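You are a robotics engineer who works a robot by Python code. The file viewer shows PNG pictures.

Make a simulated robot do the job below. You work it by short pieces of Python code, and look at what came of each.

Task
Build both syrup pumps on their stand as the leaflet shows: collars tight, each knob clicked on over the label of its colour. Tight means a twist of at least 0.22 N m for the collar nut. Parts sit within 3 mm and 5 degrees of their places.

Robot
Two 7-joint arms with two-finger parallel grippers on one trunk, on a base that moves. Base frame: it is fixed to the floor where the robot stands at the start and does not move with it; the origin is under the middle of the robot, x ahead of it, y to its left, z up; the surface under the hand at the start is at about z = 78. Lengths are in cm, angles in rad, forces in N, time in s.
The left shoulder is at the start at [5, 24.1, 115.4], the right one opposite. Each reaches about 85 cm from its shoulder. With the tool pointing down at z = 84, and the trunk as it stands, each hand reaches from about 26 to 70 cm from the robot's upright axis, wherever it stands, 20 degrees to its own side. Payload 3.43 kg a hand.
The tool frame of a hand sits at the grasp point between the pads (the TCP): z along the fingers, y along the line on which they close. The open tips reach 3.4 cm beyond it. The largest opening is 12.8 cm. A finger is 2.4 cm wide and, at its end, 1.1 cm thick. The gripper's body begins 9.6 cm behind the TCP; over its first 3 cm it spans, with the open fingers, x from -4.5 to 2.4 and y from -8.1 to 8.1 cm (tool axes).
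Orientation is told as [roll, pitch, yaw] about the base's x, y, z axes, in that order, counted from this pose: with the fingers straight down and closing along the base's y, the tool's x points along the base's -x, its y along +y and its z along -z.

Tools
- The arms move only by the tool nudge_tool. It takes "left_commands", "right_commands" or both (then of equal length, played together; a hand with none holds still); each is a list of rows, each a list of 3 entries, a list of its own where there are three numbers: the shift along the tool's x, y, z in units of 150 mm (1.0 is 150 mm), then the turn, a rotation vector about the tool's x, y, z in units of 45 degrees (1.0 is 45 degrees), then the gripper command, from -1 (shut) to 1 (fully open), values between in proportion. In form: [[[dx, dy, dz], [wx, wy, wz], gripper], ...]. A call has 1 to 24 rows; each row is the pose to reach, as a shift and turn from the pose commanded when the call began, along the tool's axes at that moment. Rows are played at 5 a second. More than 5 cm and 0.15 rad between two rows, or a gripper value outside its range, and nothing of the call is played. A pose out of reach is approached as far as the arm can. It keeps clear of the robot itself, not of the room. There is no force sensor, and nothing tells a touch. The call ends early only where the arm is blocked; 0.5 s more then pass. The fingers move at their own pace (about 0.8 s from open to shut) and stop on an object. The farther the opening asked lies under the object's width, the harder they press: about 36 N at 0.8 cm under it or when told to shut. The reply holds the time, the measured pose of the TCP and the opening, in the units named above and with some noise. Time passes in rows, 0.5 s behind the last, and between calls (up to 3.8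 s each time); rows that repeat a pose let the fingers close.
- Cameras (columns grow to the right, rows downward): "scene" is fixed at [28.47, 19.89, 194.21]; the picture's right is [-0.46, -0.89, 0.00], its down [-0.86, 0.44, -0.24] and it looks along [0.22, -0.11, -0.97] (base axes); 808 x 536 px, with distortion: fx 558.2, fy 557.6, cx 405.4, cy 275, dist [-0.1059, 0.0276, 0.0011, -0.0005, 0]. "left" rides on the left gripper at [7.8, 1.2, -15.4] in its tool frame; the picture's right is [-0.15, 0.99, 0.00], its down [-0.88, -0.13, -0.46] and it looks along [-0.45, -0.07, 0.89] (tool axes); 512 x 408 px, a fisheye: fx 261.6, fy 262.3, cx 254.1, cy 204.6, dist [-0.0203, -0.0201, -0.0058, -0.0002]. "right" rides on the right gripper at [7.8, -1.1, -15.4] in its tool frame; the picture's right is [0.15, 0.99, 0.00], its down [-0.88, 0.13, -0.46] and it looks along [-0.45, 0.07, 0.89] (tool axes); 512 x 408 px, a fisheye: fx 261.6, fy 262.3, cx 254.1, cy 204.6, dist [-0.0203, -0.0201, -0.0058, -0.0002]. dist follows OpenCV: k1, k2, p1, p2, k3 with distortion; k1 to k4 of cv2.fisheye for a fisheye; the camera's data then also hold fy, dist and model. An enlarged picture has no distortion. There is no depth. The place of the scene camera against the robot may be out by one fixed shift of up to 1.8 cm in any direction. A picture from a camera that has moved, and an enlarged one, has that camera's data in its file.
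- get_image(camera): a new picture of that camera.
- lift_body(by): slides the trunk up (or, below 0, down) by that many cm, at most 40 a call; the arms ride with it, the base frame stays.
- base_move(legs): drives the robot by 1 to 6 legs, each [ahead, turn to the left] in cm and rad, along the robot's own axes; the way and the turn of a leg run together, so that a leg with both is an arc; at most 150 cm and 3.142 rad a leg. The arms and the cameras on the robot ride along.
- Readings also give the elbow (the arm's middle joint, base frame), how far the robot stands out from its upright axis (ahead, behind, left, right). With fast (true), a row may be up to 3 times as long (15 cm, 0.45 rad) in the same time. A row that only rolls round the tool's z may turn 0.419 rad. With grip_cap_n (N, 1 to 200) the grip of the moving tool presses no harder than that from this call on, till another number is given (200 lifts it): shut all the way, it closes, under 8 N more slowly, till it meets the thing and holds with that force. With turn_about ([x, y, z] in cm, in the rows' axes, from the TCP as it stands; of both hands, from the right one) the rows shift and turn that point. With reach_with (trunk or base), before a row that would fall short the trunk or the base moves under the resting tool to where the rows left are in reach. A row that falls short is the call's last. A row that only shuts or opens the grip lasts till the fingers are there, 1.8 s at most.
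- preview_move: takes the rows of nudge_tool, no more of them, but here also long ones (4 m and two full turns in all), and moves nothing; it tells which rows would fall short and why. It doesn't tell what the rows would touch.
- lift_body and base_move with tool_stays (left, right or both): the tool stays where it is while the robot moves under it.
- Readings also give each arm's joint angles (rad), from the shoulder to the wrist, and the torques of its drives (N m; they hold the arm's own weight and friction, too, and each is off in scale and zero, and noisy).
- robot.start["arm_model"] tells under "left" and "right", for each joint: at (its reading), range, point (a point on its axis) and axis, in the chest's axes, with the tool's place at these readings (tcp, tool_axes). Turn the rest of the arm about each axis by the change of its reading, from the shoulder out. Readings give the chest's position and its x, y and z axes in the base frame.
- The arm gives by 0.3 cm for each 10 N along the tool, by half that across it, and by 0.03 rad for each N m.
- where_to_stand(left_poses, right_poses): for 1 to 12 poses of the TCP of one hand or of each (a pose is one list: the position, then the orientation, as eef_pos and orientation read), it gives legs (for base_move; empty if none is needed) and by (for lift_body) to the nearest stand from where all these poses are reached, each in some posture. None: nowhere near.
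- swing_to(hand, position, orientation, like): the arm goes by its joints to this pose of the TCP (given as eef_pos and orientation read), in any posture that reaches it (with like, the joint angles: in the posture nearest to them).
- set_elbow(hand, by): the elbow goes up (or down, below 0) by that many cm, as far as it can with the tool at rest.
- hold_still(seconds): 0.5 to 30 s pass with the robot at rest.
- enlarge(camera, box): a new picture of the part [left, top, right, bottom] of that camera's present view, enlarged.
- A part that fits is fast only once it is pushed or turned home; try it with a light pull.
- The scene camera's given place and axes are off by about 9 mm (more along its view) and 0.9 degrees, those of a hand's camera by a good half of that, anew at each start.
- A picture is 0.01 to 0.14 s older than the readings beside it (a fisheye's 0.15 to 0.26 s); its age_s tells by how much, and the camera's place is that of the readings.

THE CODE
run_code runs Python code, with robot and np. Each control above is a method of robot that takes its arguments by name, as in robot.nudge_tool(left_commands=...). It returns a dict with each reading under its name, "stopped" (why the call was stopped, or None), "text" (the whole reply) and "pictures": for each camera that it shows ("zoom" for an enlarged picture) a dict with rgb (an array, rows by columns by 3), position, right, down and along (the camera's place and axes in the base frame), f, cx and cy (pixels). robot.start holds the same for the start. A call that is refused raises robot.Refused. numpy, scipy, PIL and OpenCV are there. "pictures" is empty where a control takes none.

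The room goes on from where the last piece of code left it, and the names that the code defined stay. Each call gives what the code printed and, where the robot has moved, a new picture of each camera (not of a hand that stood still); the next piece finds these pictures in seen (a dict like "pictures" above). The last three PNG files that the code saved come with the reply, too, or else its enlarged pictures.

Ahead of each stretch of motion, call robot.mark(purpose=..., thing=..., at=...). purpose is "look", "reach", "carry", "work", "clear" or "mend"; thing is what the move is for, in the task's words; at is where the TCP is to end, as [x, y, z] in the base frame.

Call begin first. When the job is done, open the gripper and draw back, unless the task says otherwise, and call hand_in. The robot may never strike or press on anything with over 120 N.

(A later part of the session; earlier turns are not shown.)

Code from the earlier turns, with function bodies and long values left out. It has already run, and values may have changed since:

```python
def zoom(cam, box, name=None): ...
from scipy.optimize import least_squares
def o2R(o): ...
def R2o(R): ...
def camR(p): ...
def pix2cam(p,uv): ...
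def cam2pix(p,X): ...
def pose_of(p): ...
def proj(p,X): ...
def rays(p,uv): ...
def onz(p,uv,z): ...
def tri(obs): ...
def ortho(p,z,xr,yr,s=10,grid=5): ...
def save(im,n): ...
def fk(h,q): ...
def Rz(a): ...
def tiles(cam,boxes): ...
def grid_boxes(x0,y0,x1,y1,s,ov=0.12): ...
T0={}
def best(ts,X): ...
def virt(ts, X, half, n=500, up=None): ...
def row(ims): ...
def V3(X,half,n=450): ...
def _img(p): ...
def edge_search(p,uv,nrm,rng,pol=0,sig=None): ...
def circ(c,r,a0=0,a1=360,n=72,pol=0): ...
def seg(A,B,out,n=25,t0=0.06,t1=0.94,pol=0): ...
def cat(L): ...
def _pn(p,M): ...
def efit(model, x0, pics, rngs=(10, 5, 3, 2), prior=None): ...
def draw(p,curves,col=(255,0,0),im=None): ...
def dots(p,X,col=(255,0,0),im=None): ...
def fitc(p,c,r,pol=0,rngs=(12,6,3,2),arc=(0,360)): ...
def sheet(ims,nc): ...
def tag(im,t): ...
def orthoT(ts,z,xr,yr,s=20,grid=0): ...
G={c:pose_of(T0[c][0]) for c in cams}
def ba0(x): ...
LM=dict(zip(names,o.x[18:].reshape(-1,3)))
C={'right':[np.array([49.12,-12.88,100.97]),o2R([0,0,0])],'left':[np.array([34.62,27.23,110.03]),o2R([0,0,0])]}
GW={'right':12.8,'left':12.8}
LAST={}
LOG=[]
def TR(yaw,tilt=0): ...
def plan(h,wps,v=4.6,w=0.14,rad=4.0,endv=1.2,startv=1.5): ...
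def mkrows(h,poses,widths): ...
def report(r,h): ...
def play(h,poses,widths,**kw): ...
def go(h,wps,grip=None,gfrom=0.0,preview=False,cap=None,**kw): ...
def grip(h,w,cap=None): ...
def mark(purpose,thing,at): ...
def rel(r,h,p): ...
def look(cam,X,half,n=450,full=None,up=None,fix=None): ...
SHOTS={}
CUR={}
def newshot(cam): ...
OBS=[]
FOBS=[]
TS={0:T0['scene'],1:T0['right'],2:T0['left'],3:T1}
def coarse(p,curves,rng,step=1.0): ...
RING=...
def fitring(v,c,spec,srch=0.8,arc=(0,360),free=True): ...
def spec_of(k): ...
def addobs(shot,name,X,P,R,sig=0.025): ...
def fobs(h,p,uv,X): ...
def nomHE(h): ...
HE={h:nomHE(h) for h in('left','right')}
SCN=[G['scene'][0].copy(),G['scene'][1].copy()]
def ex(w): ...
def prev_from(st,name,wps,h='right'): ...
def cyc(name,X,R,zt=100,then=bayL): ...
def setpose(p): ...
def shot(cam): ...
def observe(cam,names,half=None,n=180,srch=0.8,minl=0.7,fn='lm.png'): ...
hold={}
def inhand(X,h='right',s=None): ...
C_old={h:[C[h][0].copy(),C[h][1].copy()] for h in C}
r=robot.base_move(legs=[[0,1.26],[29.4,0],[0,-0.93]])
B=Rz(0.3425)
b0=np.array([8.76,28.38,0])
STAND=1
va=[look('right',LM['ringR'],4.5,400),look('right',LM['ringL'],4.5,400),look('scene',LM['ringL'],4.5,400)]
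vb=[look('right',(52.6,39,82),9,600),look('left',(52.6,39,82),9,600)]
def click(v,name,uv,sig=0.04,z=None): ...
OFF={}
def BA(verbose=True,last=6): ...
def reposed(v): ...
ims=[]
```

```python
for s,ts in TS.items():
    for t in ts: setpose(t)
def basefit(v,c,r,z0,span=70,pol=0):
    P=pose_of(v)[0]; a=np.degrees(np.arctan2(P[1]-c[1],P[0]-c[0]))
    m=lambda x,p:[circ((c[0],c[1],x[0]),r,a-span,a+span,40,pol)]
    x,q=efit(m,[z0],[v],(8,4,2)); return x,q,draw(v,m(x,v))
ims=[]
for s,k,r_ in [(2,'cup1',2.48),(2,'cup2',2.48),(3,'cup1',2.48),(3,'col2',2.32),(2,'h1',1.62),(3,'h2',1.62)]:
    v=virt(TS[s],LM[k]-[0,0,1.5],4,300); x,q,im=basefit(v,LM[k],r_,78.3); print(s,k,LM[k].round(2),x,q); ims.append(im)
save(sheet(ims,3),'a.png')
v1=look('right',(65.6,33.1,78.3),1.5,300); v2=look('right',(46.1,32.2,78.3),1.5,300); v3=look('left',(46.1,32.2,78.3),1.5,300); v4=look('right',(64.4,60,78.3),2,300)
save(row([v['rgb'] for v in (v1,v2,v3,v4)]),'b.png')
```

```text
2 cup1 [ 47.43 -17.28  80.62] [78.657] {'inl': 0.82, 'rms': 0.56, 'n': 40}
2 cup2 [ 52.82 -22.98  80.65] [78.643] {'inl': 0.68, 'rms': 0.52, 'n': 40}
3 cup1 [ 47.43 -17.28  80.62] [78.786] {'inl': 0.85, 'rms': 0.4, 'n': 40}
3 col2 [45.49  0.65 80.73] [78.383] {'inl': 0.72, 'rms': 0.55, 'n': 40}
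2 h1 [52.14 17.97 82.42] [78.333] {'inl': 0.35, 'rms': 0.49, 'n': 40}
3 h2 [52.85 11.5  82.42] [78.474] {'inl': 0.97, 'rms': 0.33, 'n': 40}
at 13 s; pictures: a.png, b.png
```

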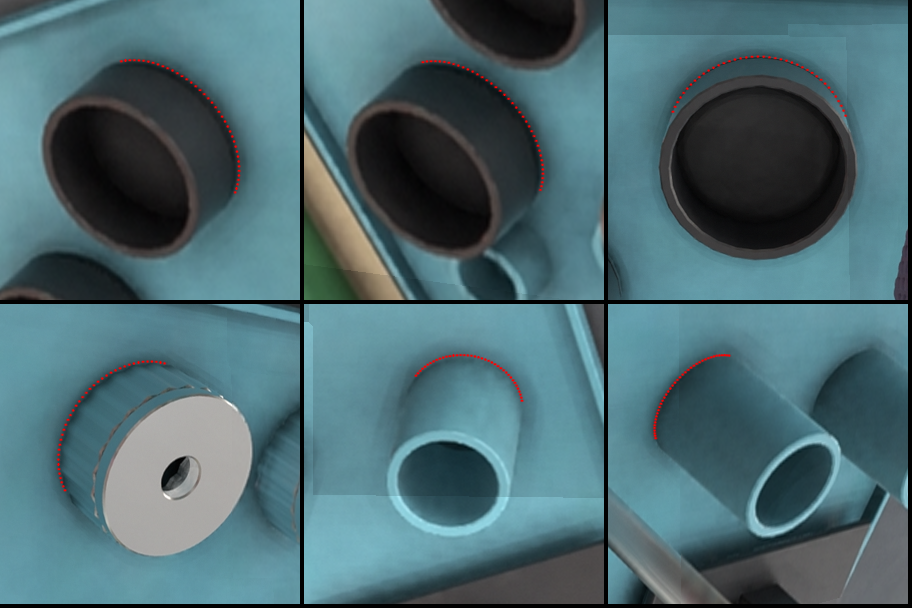

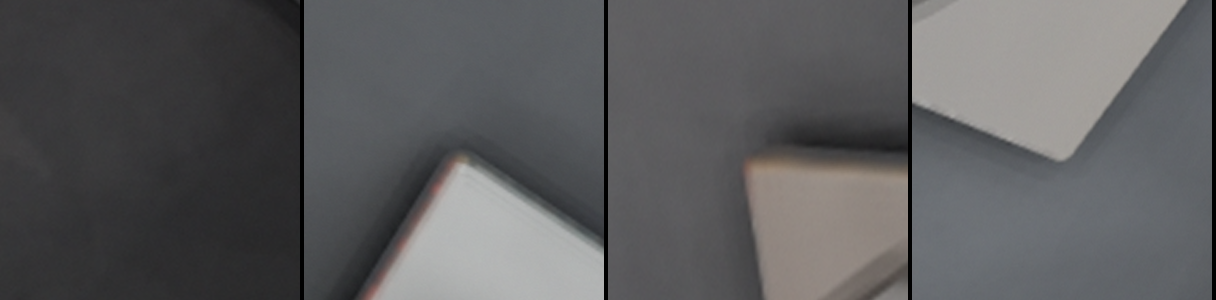

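```python
YAW=0.05
LM['ringR']=np.array([62.12,39.70,79.05]); LM['ringL']=np.array([61.45,53.24,79.05])
OBS[:]=[o for o in OBS if o[1]!='ringR']
mark('carry','drip cup',[62.1,39.7,82.8])
go('right',[((62.1,39.7,92),TR(YAW)),((62.1,39.7,83.9),TR(YAW))])
shot('right')
v=look('right',(61.5,39.7,80),5,600)
t,Q=SHOTS[CUR['right']['shot']]['read']
save(draw(v,[circ(LM['ringR'],2.58),circ(LM['ringR'],2.87),circ(t+Q@hold['cup'],2.19)]),'a.png')
```

```text
t 15.1 right [62.24 39.49 83.7 ] err [ 0.14 -0.21 -0.2 ] [-0.002  0.001 -0.005] w 4.89 stop None 
  q [1.365, 0.265, -1.504, 1.206, 1.381, -1.513, 1.237] tau [14.3, -0.14, 6.97, 2.08, -0.18, 0.06, 0.11] elb [51.89, 11.66, 109.51] chest z 115.68
at 15 s; pictures: scene, right, a.png
```

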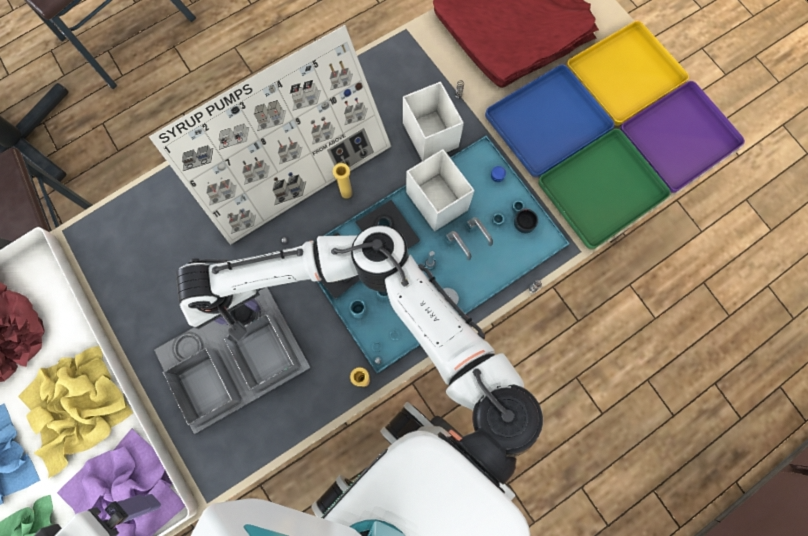

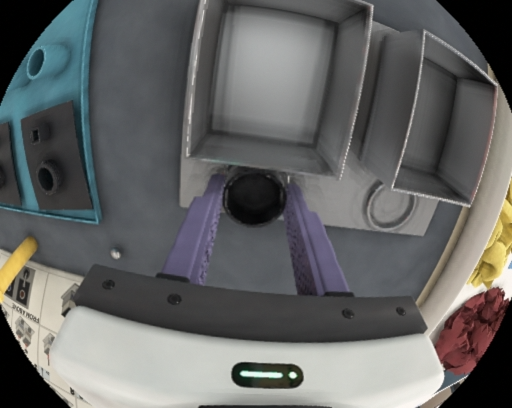

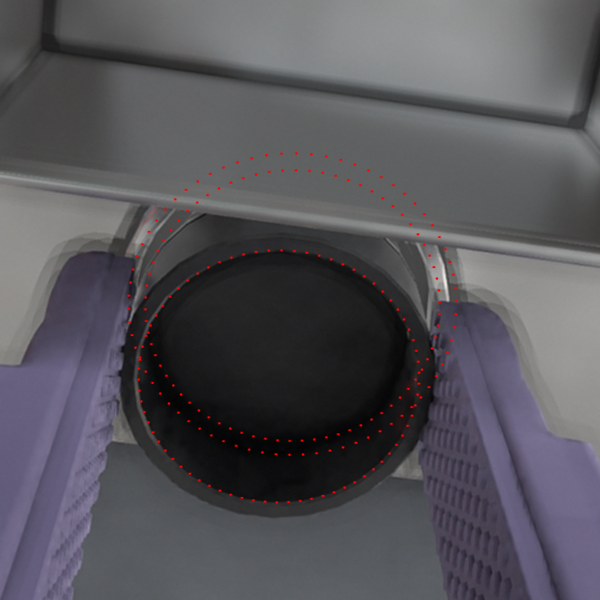

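```python
vs=[look('right',LM[k],1.0,300) for k in ['oRFR','oRFL','oRNL']]+[look('right',(58.0,48.2,84.85),1,300)]
save(row([dots(v,[LM[k] for k in ['oRFR','oRFL','oRNL','bLFR']]) for v in vs]),'a.png')
RING['ringL']=[(2.61,1),(2.86,-1)]
for v,arc in [(va[1],(-170,110)),(va[2],(-115,115))]:
    x,q,im=fitring(reposed(v),LM['ringL'],RING['ringL'],0.4,arc); addobs(v['shot'],'ringL',[x[0],x[1],79.05],v['P'],v['R']@v['Rrel'].T,0.035)
v=look('right',LM['ringL'],4,300); x,q,im=fitring(v,LM['ringL'],RING['ringL'],0.5,(-150,130)); print(x,q); addobs(v['shot'],'ringL',[x[0],x[1],79.05],*pose_of(CUR['right']),0.035)
ims=observe('right',['h1','boss1'],fn=None); save(row([im]+ims),'b.png')
BA(last=2)
```

```text
[61.505 53.235  2.645  2.87 ] {'inl': 0.82, 'rms': 0.28, 'n': 138}
HE l [ 0.469 -0.18  -0.281 -0.006  0.004  0.002] r [ 0.995 -0.171 -0.372 -0.005 -0.001  0.   ] sd [0.062 0.035 0.112] fing [1.166 3.404 0.05 ]
off {('left', 1): [0.049, -0.1, -0.008, 0.0], ('right', 1): [0.062, -0.064, -0.088, -0.001]}
  6 left true-read [ 0.024 -0.02   0.101 -0.    -0.    -0.   ] true-cmd [ 0.05 -0.1  -0.01]
  8 right true-read [-0.03   0.093  0.092 -0.001 -0.     0.001] true-cmd [ 0.11 -0.12 -0.11]
worst [(3, 'sprA', 0.07), (2, 'sock1', 0.09), (0, 'sprA', 0.09), (0, 'sock1', 0.08), (1, 'sprA', 0.08), (1, 'matNR', 0.07)] median 0.017
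at 15 s; pictures: a.png, b.png
```

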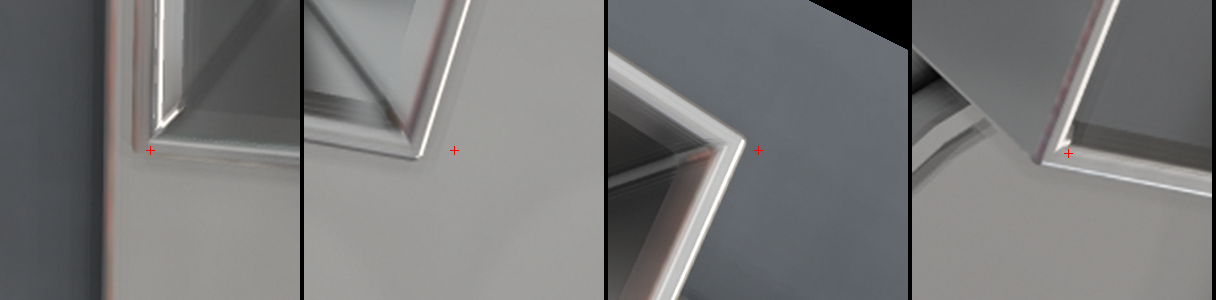

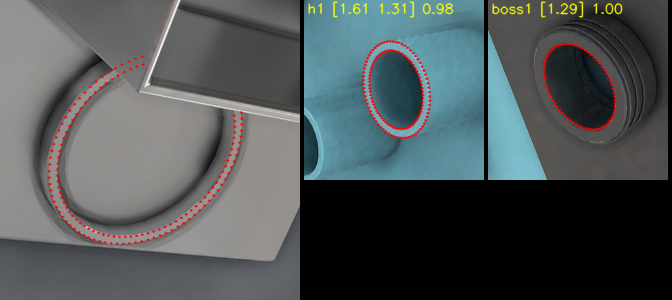

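```python
click(vs[0],'oRFR',(148,146),0.02); click(vs[1],'oRFL',(421-304,159),0.02); click(vs[2],'oRNL',(746-608,141),0.02)
LM['oLFR']=np.array([58.05,48.1,84.85]); click(vs[3],'oLFR',(1040-912,164),0.02)
BA(last=3)
print({k:LM[k].round(2).tolist() for k in ['oRNR','oRFR','oRFL','oRNL','ringL']})
def tcp(h='right'): 
    S=SHOTS[CUR[h]['shot']]; return S.get('tcp',S['read'])
t,Q=tcp(); print('tcp',t,'cup',t+Q@hold['cup'], R2o(Q))
v=look('right',(61.5,39.7,79),3.6,700)
save(draw(v,[circ(LM['ringR'],2.6),circ(LM['ringR'],2.87),circ(t+Q@hold['cup'],2.19)]),'a.png')
```

```text
HE l [ 0.466 -0.183 -0.281 -0.006  0.005  0.002] r [ 0.994 -0.174 -0.367 -0.005 -0.     0.   ] sd [0.062 0.033 0.111] fing [1.166 3.404 0.049]
off {('left', 1): [0.045, -0.102, -0.007, 0.0], ('right', 1): [0.063, -0.068, -0.086, -0.001]}
  5 right true-read [ 0.068 -0.106 -0.055  0.002 -0.    -0.001] true-cmd [ 0.03 -0.03 -0.07]
  6 left true-read [ 0.019 -0.021  0.102 -0.    -0.    -0.   ] true-cmd [ 0.04 -0.11 -0.01]
  8 right true-read [-0.027  0.086  0.089 -0.001 -0.     0.001] true-cmd [ 0.11 -0.12 -0.11]
worst [(5, 'oRNL', 0.05), (3, 'sprA', 0.07), (2, 'sock1', 0.09), (0, 'sprA', 0.09), (0, 'sock1', 0.08), (1, 'sprA', 0.08)] median 0.016
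{'oRNR': [47.14, 34.09, 84.78], 'oRFR': [58.73, 34.68, 84.8], 'oRFL': [58.28, 44.25, 84.89], 'oRNL': [46.61, 43.77, 84.7], 'ringL': [61.4, 53.16, 79.28]}
tcp [62.213 39.576 83.789] cup [62.191 39.562 81.793] [-0.003  0.001  0.046]
at 15 s; pictures: a.png
```

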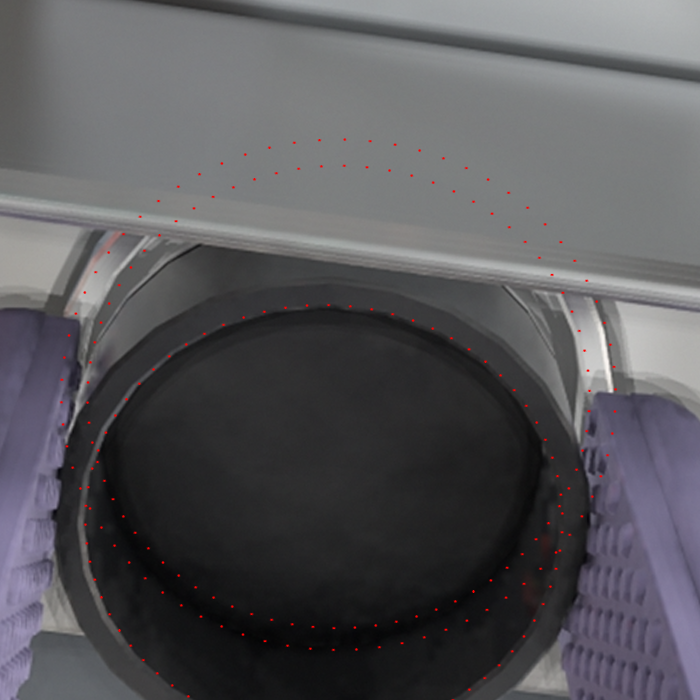

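```python
def by(h,d,**kw): return go(h,[(C[h][0]+np.array(d,float),None)],**kw)
p=C['right'][0]+[-0.1,0.08,0]
play('right',[(p+[0,0,-0.25],C['right'][1],0),(p+[0,0,-0.65],C['right'][1],0),(p+[0,0,-1.02],C['right'][1],0)],[0]*3)
shot('right'); v=look('right',(61.5,39.7,79),3.6,600); t,Q=tcp()
x,q,im=fitring(v,t+Q@hold['cup'],RING['cup']); print(x,q,inhand([x[0],x[1],(t+Q@hold['cup'])[2]]),hold['cup']); save(im,'a.png')
```

```text
t 15.9 right [62.12 39.63 82.89] err [ 0.12 -0.15  0.01] [-0.002  0.002 -0.005] w 4.89 stop None 
  q [1.351, 0.258, -1.51, 1.194, 1.37, -1.501, 1.236] tau [12.98, -1.02, 6.74, 1.96, -0.01, 0.51, 0.08] elb [51.52, 11.38, 109.18] chest z 115.68
[62.104 39.595  2.168] {'inl': 0.86, 'rms': 0.38, 'n': 73} [ 0.014 -0.03   1.997] [ 0.021 -0.007  1.997]
at 16 s; pictures: scene, right, a.png
```

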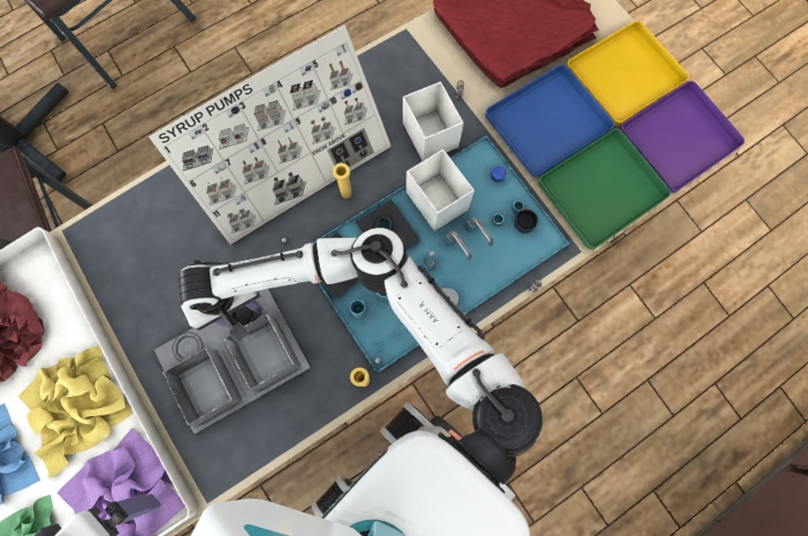

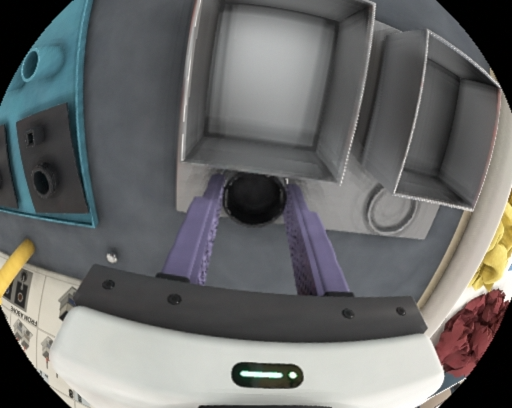

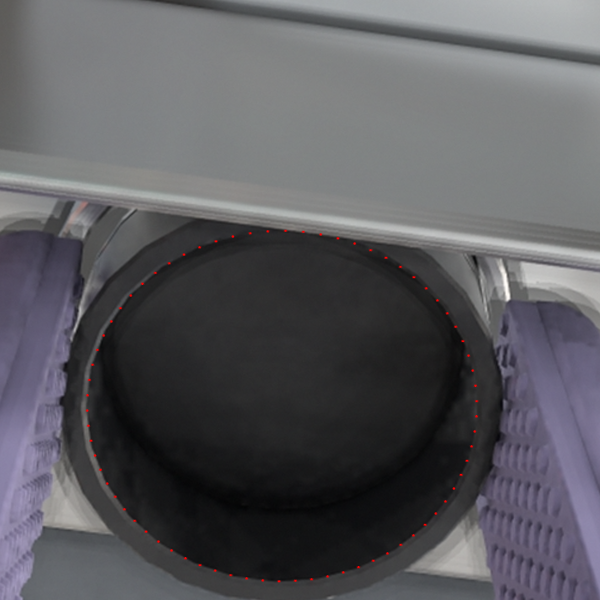

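```python
def tipat(X,R): return np.array(X,float)-3.4*R[:,2]
R2=TR(0.0,0.15); g2=tipat((LM['cup2'][0]+0.08,LM['cup2'][1],79.55),R2)
RL=TR(YAW,0.15); pl=tipat((61.5,53.2,79.6),RL)
poses=[(np.array([62,39.7,95]),TR(YAW),0),(g2+[0,0,12],R2,0),(g2,R2,0),(g2+[0,0,12],R2,0),(pl+[0,0,12],RL,0),(pl,RL,0)]
print(robot.preview_move(right_commands=mkrows('right',poses,[6.5]*6))['text'])
mark('clear','drip cup',[62,39.7,95])
grip('right',6.5)
mark('reach','drip cup',g2)
go('right',[((62,39.7,95.5),TR(YAW)),(g2+[0,0,12.5],R2),(g2+[0,0,2.2],R2)],rad=6)
shot('right'); observe('right',['cup2','sh1','col2','col1'])
BA(last=1); print(LM['cup2'])
```

```text
every row is in reach
t 16.7 right [62.08 39.66 82.62] err [ 0.08 -0.12 -0.26] [-0.003 -0.    -0.003] w 6.45 stop None 
  q [1.349, 0.257, -1.51, 1.194, 1.368, -1.497, 1.236] tau [14.64, 0.2, 7.18, 2.37, -0.06, -0.02, 0.07] elb [51.75, 11.69, 108.72] chest z 115.68
t 21.3 right [ 52.26 -23.19  85.04] err [-0.15 -0.22 -0.07] [-0.002  0.002 -0.001] w 6.45 stop None 
  q [1.47, 2.035, -1.756, 1.787, 1.538, -1.145, 0.099] tau [0.03, 2.0, 8.37, 1.22, -0.19, 0.08, 0.06] elb [19.85, -23.81, 116.6] chest z 115.74
HE l [ 0.481 -0.179 -0.301 -0.006  0.005  0.002] r [ 1.02  -0.172 -0.395 -0.005 -0.001 -0.   ] sd [0.06  0.029 0.11 ] fing [1.168 3.4   0.057]
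off {('left', 1): [0.037, -0.124, -0.013, 0.0], ('right', 1): [0.035, -0.078, -0.09, -0.004]}
  10 right true-read [-0.05   0.136 -0.024 -0.     0.     0.001] true-cmd [-0.2  -0.08 -0.1 ]
worst [(5, 'oRNL', 0.05), (3, 'sprA', 0.07), (2, 'sock1', 0.09), (0, 'sprA', 0.09), (0, 'sock1', 0.08), (1, 'sprA', 0.08)] median 0.016
[ 52.858 -22.988  80.627]
at 21 s; pictures: scene, right, lm.png
```

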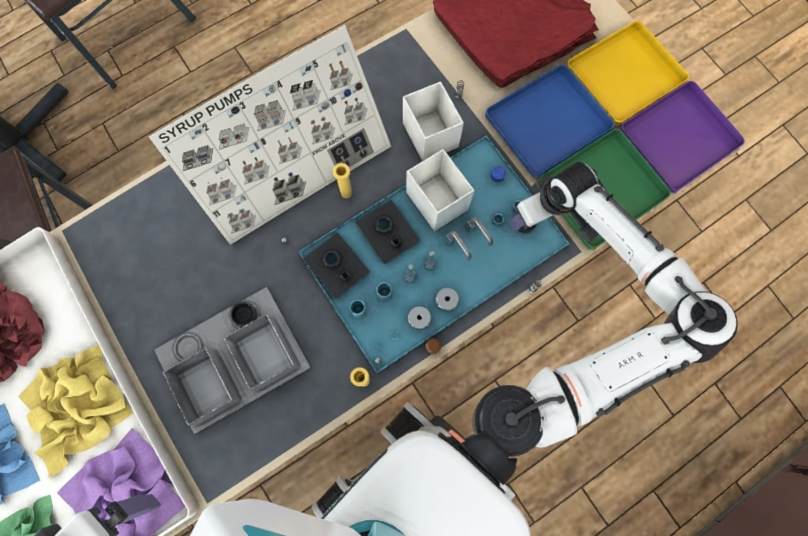

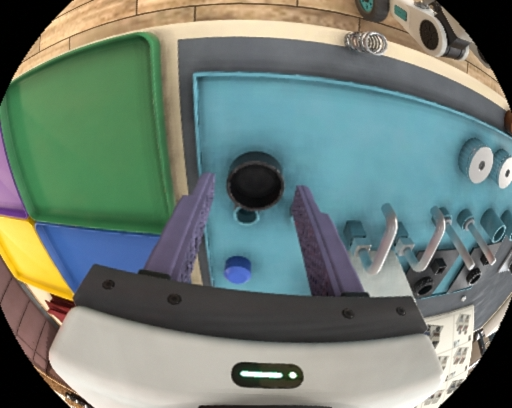

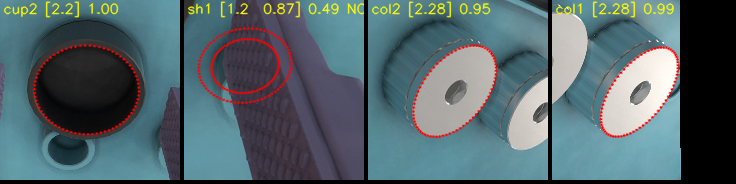

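```python
def rebase(h):
    g=OFF[(h,STAND)]; c=np.array([55,28,0.]); Q=Rz(g[3])
    f=lambda p,R:(c+Q@(p-c)+g[:3],Q@R)
    C[h]=list(f(*C[h]))
    for S in SHOTS.values():
        if S['cam']==h and S.get('stand',STAND)==STAND: S['cmd']=f(*S['cmd'])
    OFF[(h,STAND)]=np.zeros(4)
rebase('right'); rebase('left')
shot('scene'); LM['cup3']=np.array([62.08,39.64,80.68])
v=look('scene',LM['cup3'],4,400); x,q,im=fitring(v,LM['cup3'],RING['cup'],0.5,(-120,120)); print(x,q); save(im,'a.png')
g2=tipat((LM['cup2'][0]+0.08,LM['cup2'][1],79.55),R2)
go('right',[(g2,R2)])
grip('right',0,cap=20)
shot('right'); observe('right',['col2','col1'],fn=None); BA(last=1)
v=look('right',LM['cup2'],4,400); x,q,im=fitring(v,LM['cup2'],RING['cup']); print(x,q,LM['cup2']); save(im,'b.png')
hold['cup']=inhand([x[0],x[1],LM['cup2'][2]]); print(hold['cup'])
```

```text
[62.184 39.718  2.209] {'inl': 0.84, 'rms': 0.47, 'n': 73}
t 22.0 right [ 52.27 -23.05  82.93] err [-0.16 -0.06  0.02] [-0.002  0.002 -0.003] w 6.45 stop None 
  q [1.459, 2.005, -1.815, 1.761, 1.532, -1.075, 0.106] tau [0.14, 1.25, 7.7, 0.99, -0.15, 0.32, 0.07] elb [20.77, -23.86, 116.44] chest z 115.74
t 23.6 right [ 52.26 -23.04  82.94] err [-0.17 -0.05  0.03] [-0.003 -0.004 -0.   ] w 4.83 stop None 
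  q [1.457, 2.009, -1.817, 1.768, 1.527, -1.068, 0.11] tau [0.18, 0.6, 7.86, 0.38, -0.09, 0.21, 0.01] elb [20.52, -24.07, 116.84] chest z 115.74
HE l [ 0.469 -0.175 -0.278 -0.006  0.004  0.002] r [ 1.008 -0.159 -0.372 -0.005 -0.001  0.   ] sd [0.059 0.028 0.109] fing [1.167 3.403 0.05 ]
off {('left', 1): [0.02, -0.014, -0.007, -0.0], ('right', 1): [0.005, -0.021, -0.013, -0.001]}
  12 right true-read [ 0.119  0.026 -0.04  -0.    -0.    -0.   ] true-cmd [-0.05 -0.03 -0.01]
worst [(5, 'oRNL', 0.05), (3, 'sprA', 0.07), (2, 'sock1', 0.09), (0, 'sprA', 0.09), (0, 'sock1', 0.08), (1, 'sprA', 0.08)] median 0.015
[ 52.792 -23.038   2.186] {'inl': 0.97, 'rms': 0.3, 'n': 73} [ 52.831 -22.998  80.597]
[-0.055 -0.017  2.339]
at 24 s; pictures: scene, right, a.png, b.png
```

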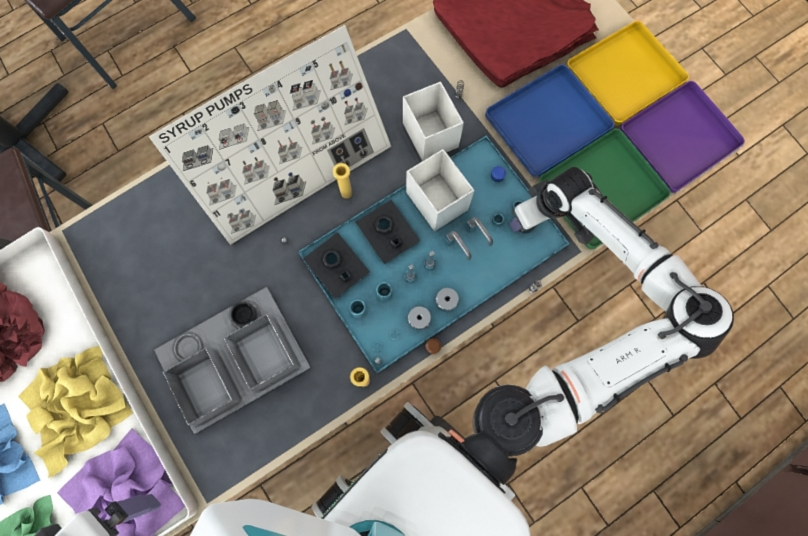

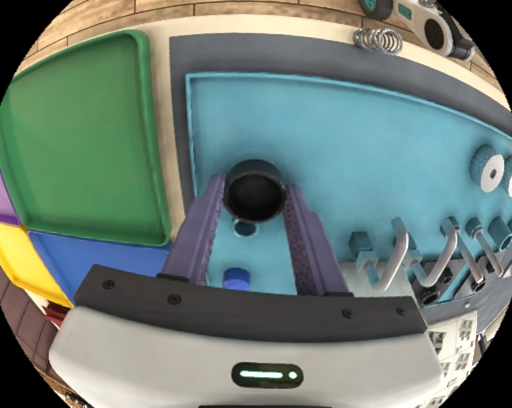

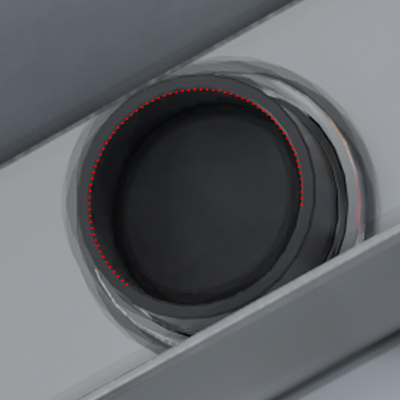

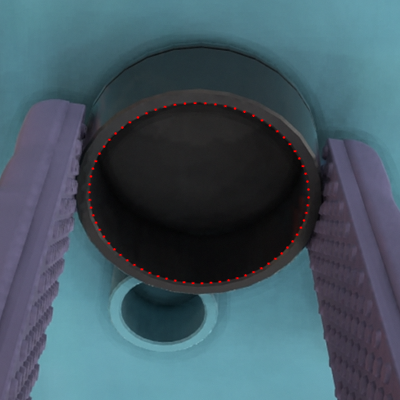

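```python
rebase('right')
def tcp_for(X,R,loc): return np.array(X,float)-R@loc
pl=tcp_for((61.42,53.18,80.8),RL,hold['cup'])
mark('carry','drip cup',pl)
go('right',[(g2+[0,0,13.5],R2),(pl+[0,0,13.5],RL),(pl+[0,0,1.15],RL)],rad=6)
shot('right'); RING['cup']=[(2.2,1)]
v=look('right',LM['cup3'],4,300); x,q,im=fitring(v,LM['cup3'],RING['cup'],0.6,(-150,150)); print(x,q); addobs(v['shot'],'cup3',[x[0],x[1],LM['cup3'][2]],*pose_of(CUR['right']))
addobs(0,'cup3',[62.184,39.718,80.68],*SCN)
vs=[look('right',LM[k],1.0,300) for k in ['oLFR','oRFL','oRFR']]
save(row([im]+[dots(v,[LM[k] for k in ['oRFR','oRFL','oLFR']]) for v in vs]),'a.png')
t,Q=tcp(); v=look('right',(60.8,53.2,79),3.8,600)
save(draw(v,[circ(LM['ringL'],2.6),circ(LM['ringL'],2.87),circ(t+Q@hold['cup'],2.19)]),'b.png')
```

```text
t 28.8 right [60.97 53.38 84.16] err [-0.05  0.2  -0.09] [-0.003 -0.001  0.003] w 4.83 stop None 
  q [1.395, -0.223, -1.529, 0.688, 1.257, -1.44, 1.218] tau [13.87, -1.03, 4.35, 1.78, -0.37, 0.17, 0.08] elb [46.15, 25.57, 110.29] chest z 115.39
[61.945 40.021  2.126] {'inl': 0.91, 'rms': 0.21, 'n': 66}
at 29 s; pictures: scene, right, a.png, b.png
```

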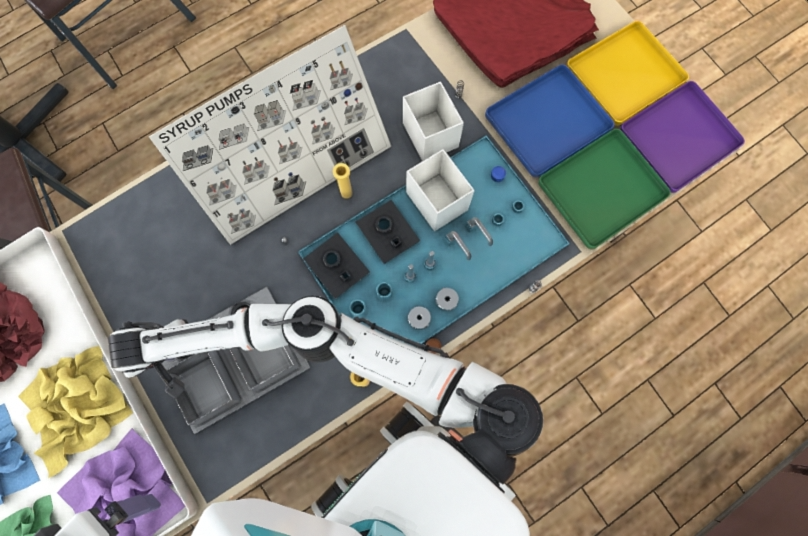

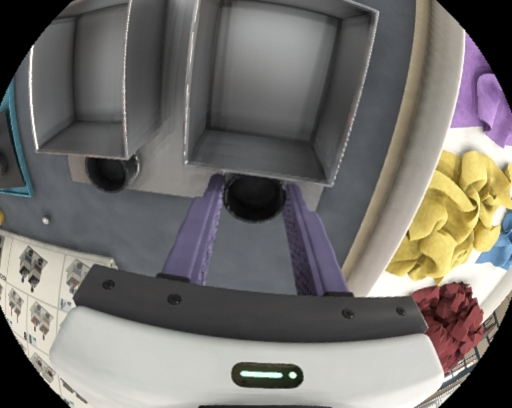

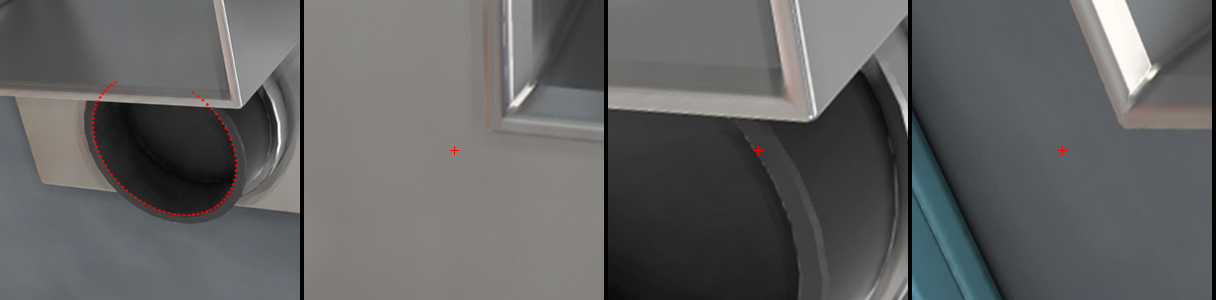

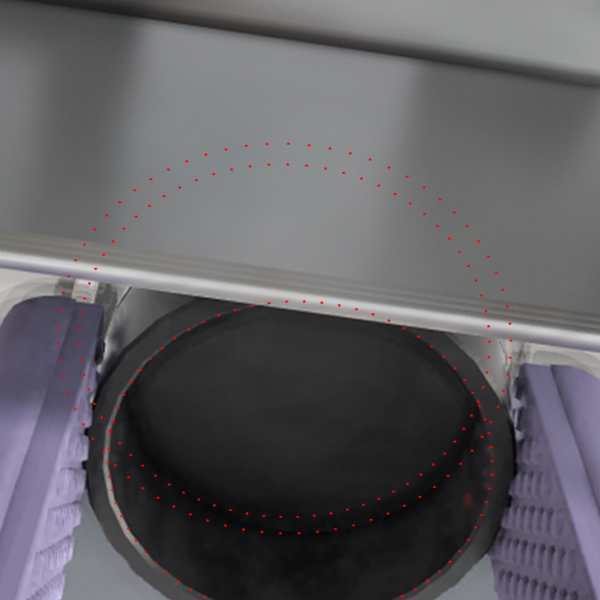

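```python
click(vs[0],'oLFR',(488-304,129),0.02); click(vs[1],'oRFL',(815-608,120),0.02); click(vs[2],'oRFR',(1123-912,127),0.02)
def setpose(p):
    S=SHOTS[p['shot']]
    if S['cam']=='scene': P,R=SCN
    elif 'pose' in S: P,R=S['pose']
    else:
        t,Q=S['tcp']=(0.8*S['cmd'][0]+0.2*S['read'][0],S['read'][1]); he=HE[S['cam']]; P,R=t+Q@he[0],Q@he[1]
    p['P'],p['R']=P,R; return p
BA(last=1)
print({k:LM[k].round(2).tolist() for k in ['oRNR','oRFR','oRFL','oRNL','oLFR','ringL','cup3']})
t,Q=tcp(); print('cup',t+Q@hold['cup']); reposed(v)
save(draw(v,[circ(LM['ringL'],2.6),circ(LM['ringL'],2.87),circ(t+Q@hold['cup'],2.19)]),'b.png')
```

```text
HE l [ 0.415 -0.169 -0.229 -0.004  0.004  0.002] r [ 0.967 -0.126 -0.316 -0.004 -0.002 -0.   ] sd [0.054 0.027 0.104] fing [1.163 3.408 0.034]
off {('left', 1): [0.001, 0.041, -0.027, -0.0], ('right', 1): [-0.004, 0.012, -0.005, -0.0]}
  13 right true-read [ 0.065 -0.195  0.16  -0.001  0.    -0.001] true-cmd [0.02 0.01 0.07]
worst [(6, 'oRFR', 0.08), (13, 'oRFR', 0.04), (8, 'oLFR', 0.03), (13, 'oLFR', 0.03), (5, 'oRNL', 0.05), (2, 'sock1', 0.09)] median 0.015
{'oRNR': [47.15, 34.07, 84.66], 'oRFR': [58.81, 34.67, 84.57], 'oRFL': [58.32, 44.29, 84.67], 'oRNL': [46.63, 43.76, 84.56], 'oLFR': [58.09, 48.11, 84.79], 'ringL': [61.42, 53.13, 79.13], 'cup3': [62.16, 39.71, 80.63]}
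cup [61.441 53.181 82.016]
at 29 s; pictures: b.png
```

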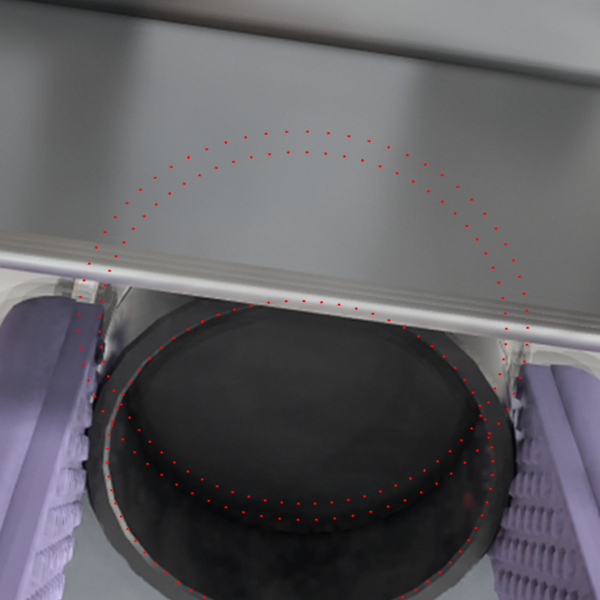

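```python
OBS[:]=[(s,k,d,0.05 if k[0]=='o' else sg) for s,k,d,sg in OBS]
def down(h,dz,dxy=(0,0),step=0.5,**kw):
    n=max(1,int(np.ceil(abs(dz)/step))); p=C[h][0]+[dxy[0],dxy[1],0]
    return play(h,[(p-[0,0,dz*(i+1)/n],C[h][1],0) for i in range(n)],[GW[h]]*n,**kw)
down('right',1.33)
BA(False)
shot('scene')
LM['jar1']=np.array([66.2,-8.3,89.85]); LM['jar2']=np.array([80.5,-13.5,89.5])
vj=[look('scene',LM[k],9,600) for k in ['jar1','jar2']]
save(row([v['rgb'] for v in vj]),'a.png')
save(orthoT(T0['scene'],89.85,(55,92),(-26,2),22,2),'b.png')
```

```text
t 29.6 right [60.94 53.17 83.11] err [-0.08 -0.01  0.19] [-0.005 -0.001  0.002] w 4.83 stop None 
  q [1.375, -0.23, -1.532, 0.668, 1.246, -1.424, 1.211] tau [12.08, -1.42, 4.07, 1.35, -0.25, 0.58, 0.05] elb [45.95, 25.39, 110.03] chest z 115.55
at 30 s; pictures: scene, right, a.png, b.png
```

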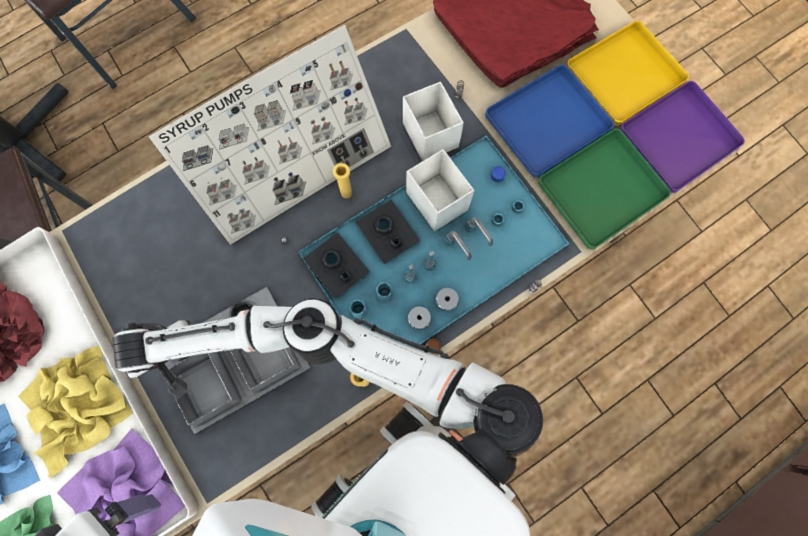

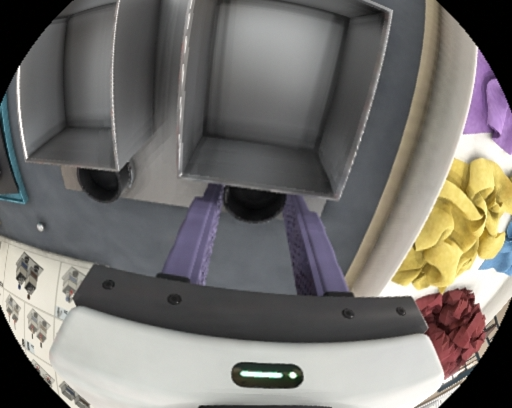

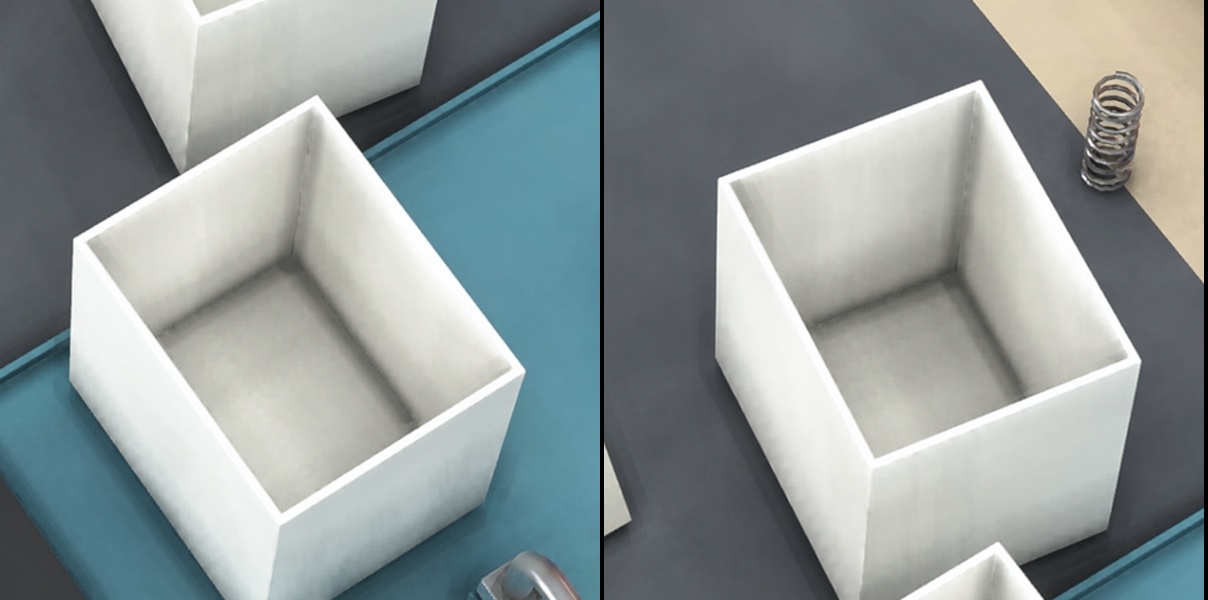

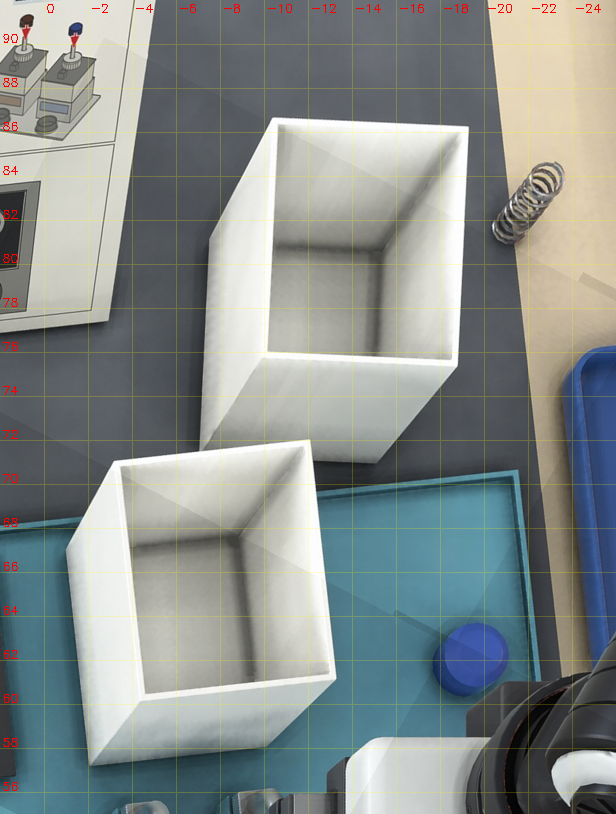

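```python
def rect(c,yaw,a,b,pol=0,sides=(0,1,2,3),n=25,t0=0.06,t1=0.94):
    Q=Rz(yaw); c=np.array(c,float); K=[c+Q@np.array([sx*a,sy*b,0]) for sx,sy in[(1,-1),(1,1),(-1,1),(-1,-1)]]
    O=[Q@np.array(o,float) for o in[(1,0,0),(0,1,0),(-1,0,0),(0,-1,0)]]
    return [seg(K[i],K[(i+1)%4],O[i],n,t0,t1,pol) for i in sides]   # sides: +x,+y,-x,-y
def fitjar(v,c,yaw,rngs=(8,4,2),free=True):
    z=c[2]; m=lambda x,p:rect((x[0],x[1],z),x[2],x[3],x[4],1)
    x,q=efit(m,[c[0],c[1],yaw,5.2,4.2],[v],rngs,prior=None if free else (lambda y:(y[3:]-JI)*3000)); return x,q,draw(v,m(x,v))
x1,q,i1=fitjar(vj[0],(66.1,-8.25,89.85),0.11); print(x1,q)
x2,q,i2=fitjar(vj[1],(81.1,-14.6,89.5),-0.045); print(x2,q)
save(row([i1,i2]),'a.png')
RJ=TR(x1[2]); gj=tipat((x1[0],x1[1],86.4),RJ)
mark('clear','drip cup',C['right'][0]+[0,0,14])
grip('right',6.5)
mark('reach','jar',gj)
p=C['right'][0]
go('right',[(p+[-1,0,15],None),(gj+[0,0,9],RJ),(gj+[0,0,5],RJ)],grip=11.2,gfrom=1.0,rad=5)
shot('right'); v=look('right',(x1[0],x1[1],89.85),8,600); x,q,im=fitjar(v,(x1[0],x1[1],89.85),x1[2]); print(x,q); save(im,'b.png')
```

```text
[66.096 -8.17   0.111  5.207  4.204] {'inl': 0.97, 'rms': 0.23, 'n': 89}
[ 81.151 -14.508  -0.045   5.19    4.077] {'inl': 0.84, 'rms': 0.21, 'n': 100}
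t 30.4 right [60.94 53.3  82.78] err [-0.08  0.12 -0.14] [-0.005 -0.001  0.002] w 6.51 stop None 
  q [1.37, -0.23, -1.534, 0.668, 1.243, -1.419, 1.213] tau [14.76, -0.8, 4.81, 2.0, -0.25, 0.12, 0.04] elb [46.03, 25.5, 109.36] chest z 115.54
t 34.7 right [65.99 -8.14 94.77] err [-0.11  0.03 -0.03] [-0.001 -0.004  0.001] w 11.23 stop None 
  q [1.356, 1.415, -1.236, 1.524, 1.527, -1.686, 0.33] tau [6.87, 2.23, 7.95, 1.11, -0.1, 0.14, 0.07] elb [38.3, -19.13, 115.07] chest z 115.71
[66.051 -8.2    0.109  5.139  4.104] {'inl': 0.83, 'rms': 0.32, 'n': 100}
at 35 s; pictures: scene, right, a.png, b.png
```

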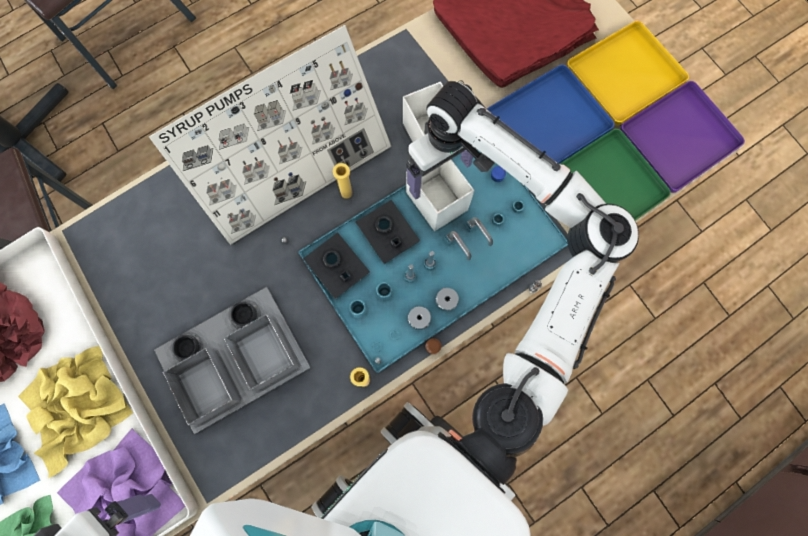

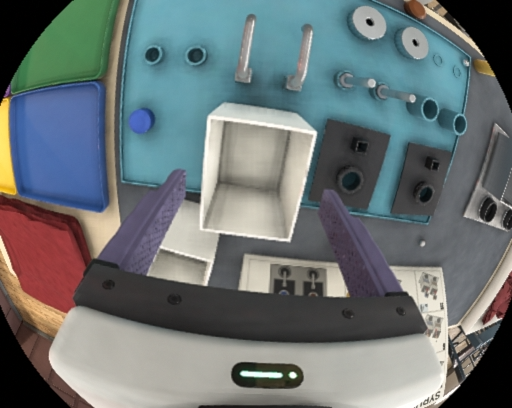

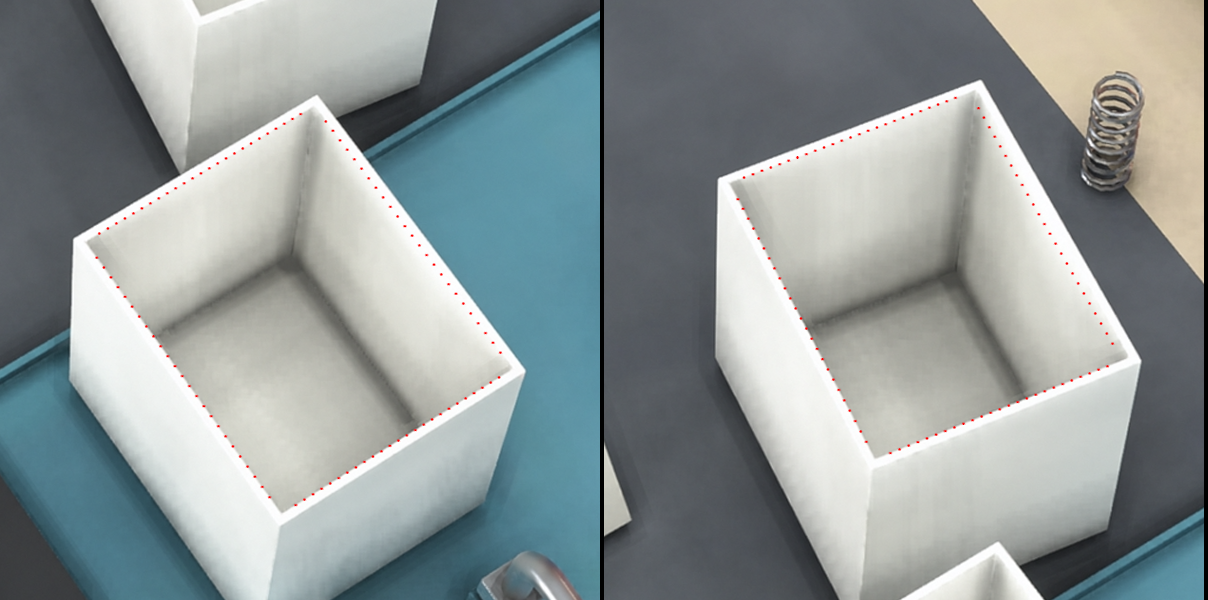

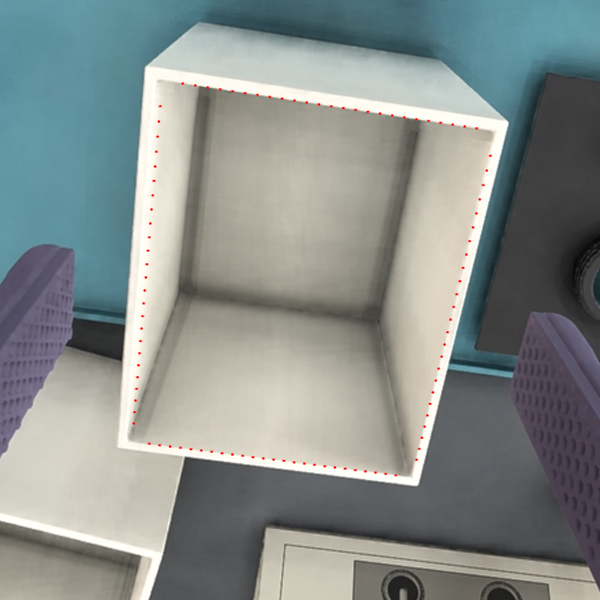

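```python
LM['sh2']=np.array([56.6,-22.9,79.75])
observe('right',['sh1','sh2','col1','col2','h1','h2','boss1','boss2','cup3'],fn='a.png')
observe('scene',['sh2'],fn=None)
v=virt(T0['scene'],LM['boss2'],2.5,180); x,q,im=fitring(v,LM['boss2'],RING['boss']); addobs(0,'boss2',[x[0],x[1],LM['boss2'][2]],*SCN)
BA(last=1)
def keep(cam,boxes):
    ts=tiles(cam,boxes)
    for t in ts: t['shot']=CUR[cam]['shot']; setpose(t)
    TS[CUR[cam]['shot']]=ts; return CUR[cam]['shot']
sJ1=keep('right',[[225,5,325,105],[325,55,425,130],[305,115,395,215],[380,130,460,220],[115,95,170,150],[395,225,445,265]])
print(sJ1)
mark('reach','jar',gj)
go('right',[(gj,RJ)])
grip('right',0,cap=25)
shot('right'); v=look('right',(x1[0],x1[1],89.85),8.5,700)
m=lambda x,p:rect((x[0],x[1],x[5]),x[2],x[3],x[4],1,(0,2))+rect((x[0],x[1],x[5]),x[2],x[3]+0.25,x[6],-1,(1,3),t0=0.05,t1=0.3)[1:]+rect((x[0],x[1],x[5]),x[2],x[3]+0.25,x[6],-1,(1,3),t0=0.7,t1=0.95)[:1]
x,q=efit(m,[x1[0],x1[1],x1[2],5.2,4.2,89.85,4.45],[v],(8,4,2),prior=lambda y:np.array([(y[5]-89.85)*100,y[4]-4.2])); print(x,q); save(draw(v,m(x,v)),'b.png')
```

```text
HE l [ 0.396 -0.184 -0.262 -0.003  0.004  0.002] r [ 0.932 -0.151 -0.346 -0.002 -0.001 -0.   ] sd [0.052 0.026 0.103] fing [1.163 3.409 0.039]
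off {('left', 1): [0.014, 0.03, -0.012, -0.0], ('right', 1): [-0.024, 0.022, -0.004, -0.0]}
  15 right true-read [0.035 0.019 0.127 0.    0.001 0.001] true-cmd [-0.07  0.05  0.1 ]
worst [(13, 'oRFR', 0.08), (6, 'oRFR', 0.07), (15, 'boss2', 0.03), (0, 'boss2', 0.03), (3, 'sprA', 0.07), (2, 'sock1', 0.09)] median 0.018
15
t 35.7 right [66.11 -8.18 89.88] err [ 0.01 -0.01  0.08] [-0.003 -0.004  0.001] w 11.23 stop None 
  q [1.255, 1.412, -1.278, 1.518, 1.517, -1.545, 0.33] tau [6.75, 2.8, 8.15, 1.08, -0.07, 0.12, -0.02] elb [38.1, -19.29, 114.43] chest z 115.71
t 37.2 right [66.13 -8.14 89.87] err [0.03 0.03 0.07] [-0.003 -0.004  0.001] w 8.96 stop None 
  q [1.255, 1.412, -1.278, 1.518, 1.517, -1.546, 0.332] tau [7.57, 2.49, 8.14, 0.96, -0.1, 0.04, 0.04] elb [38.26, -19.17, 114.28] chest z 115.71
[66.053 -8.189  0.11   5.179  4.2   89.85   4.484] {'inl': 1.0, 'rms': 0.21, 'n': 102}
at 37 s; pictures: scene, right, a.png, b.png
```

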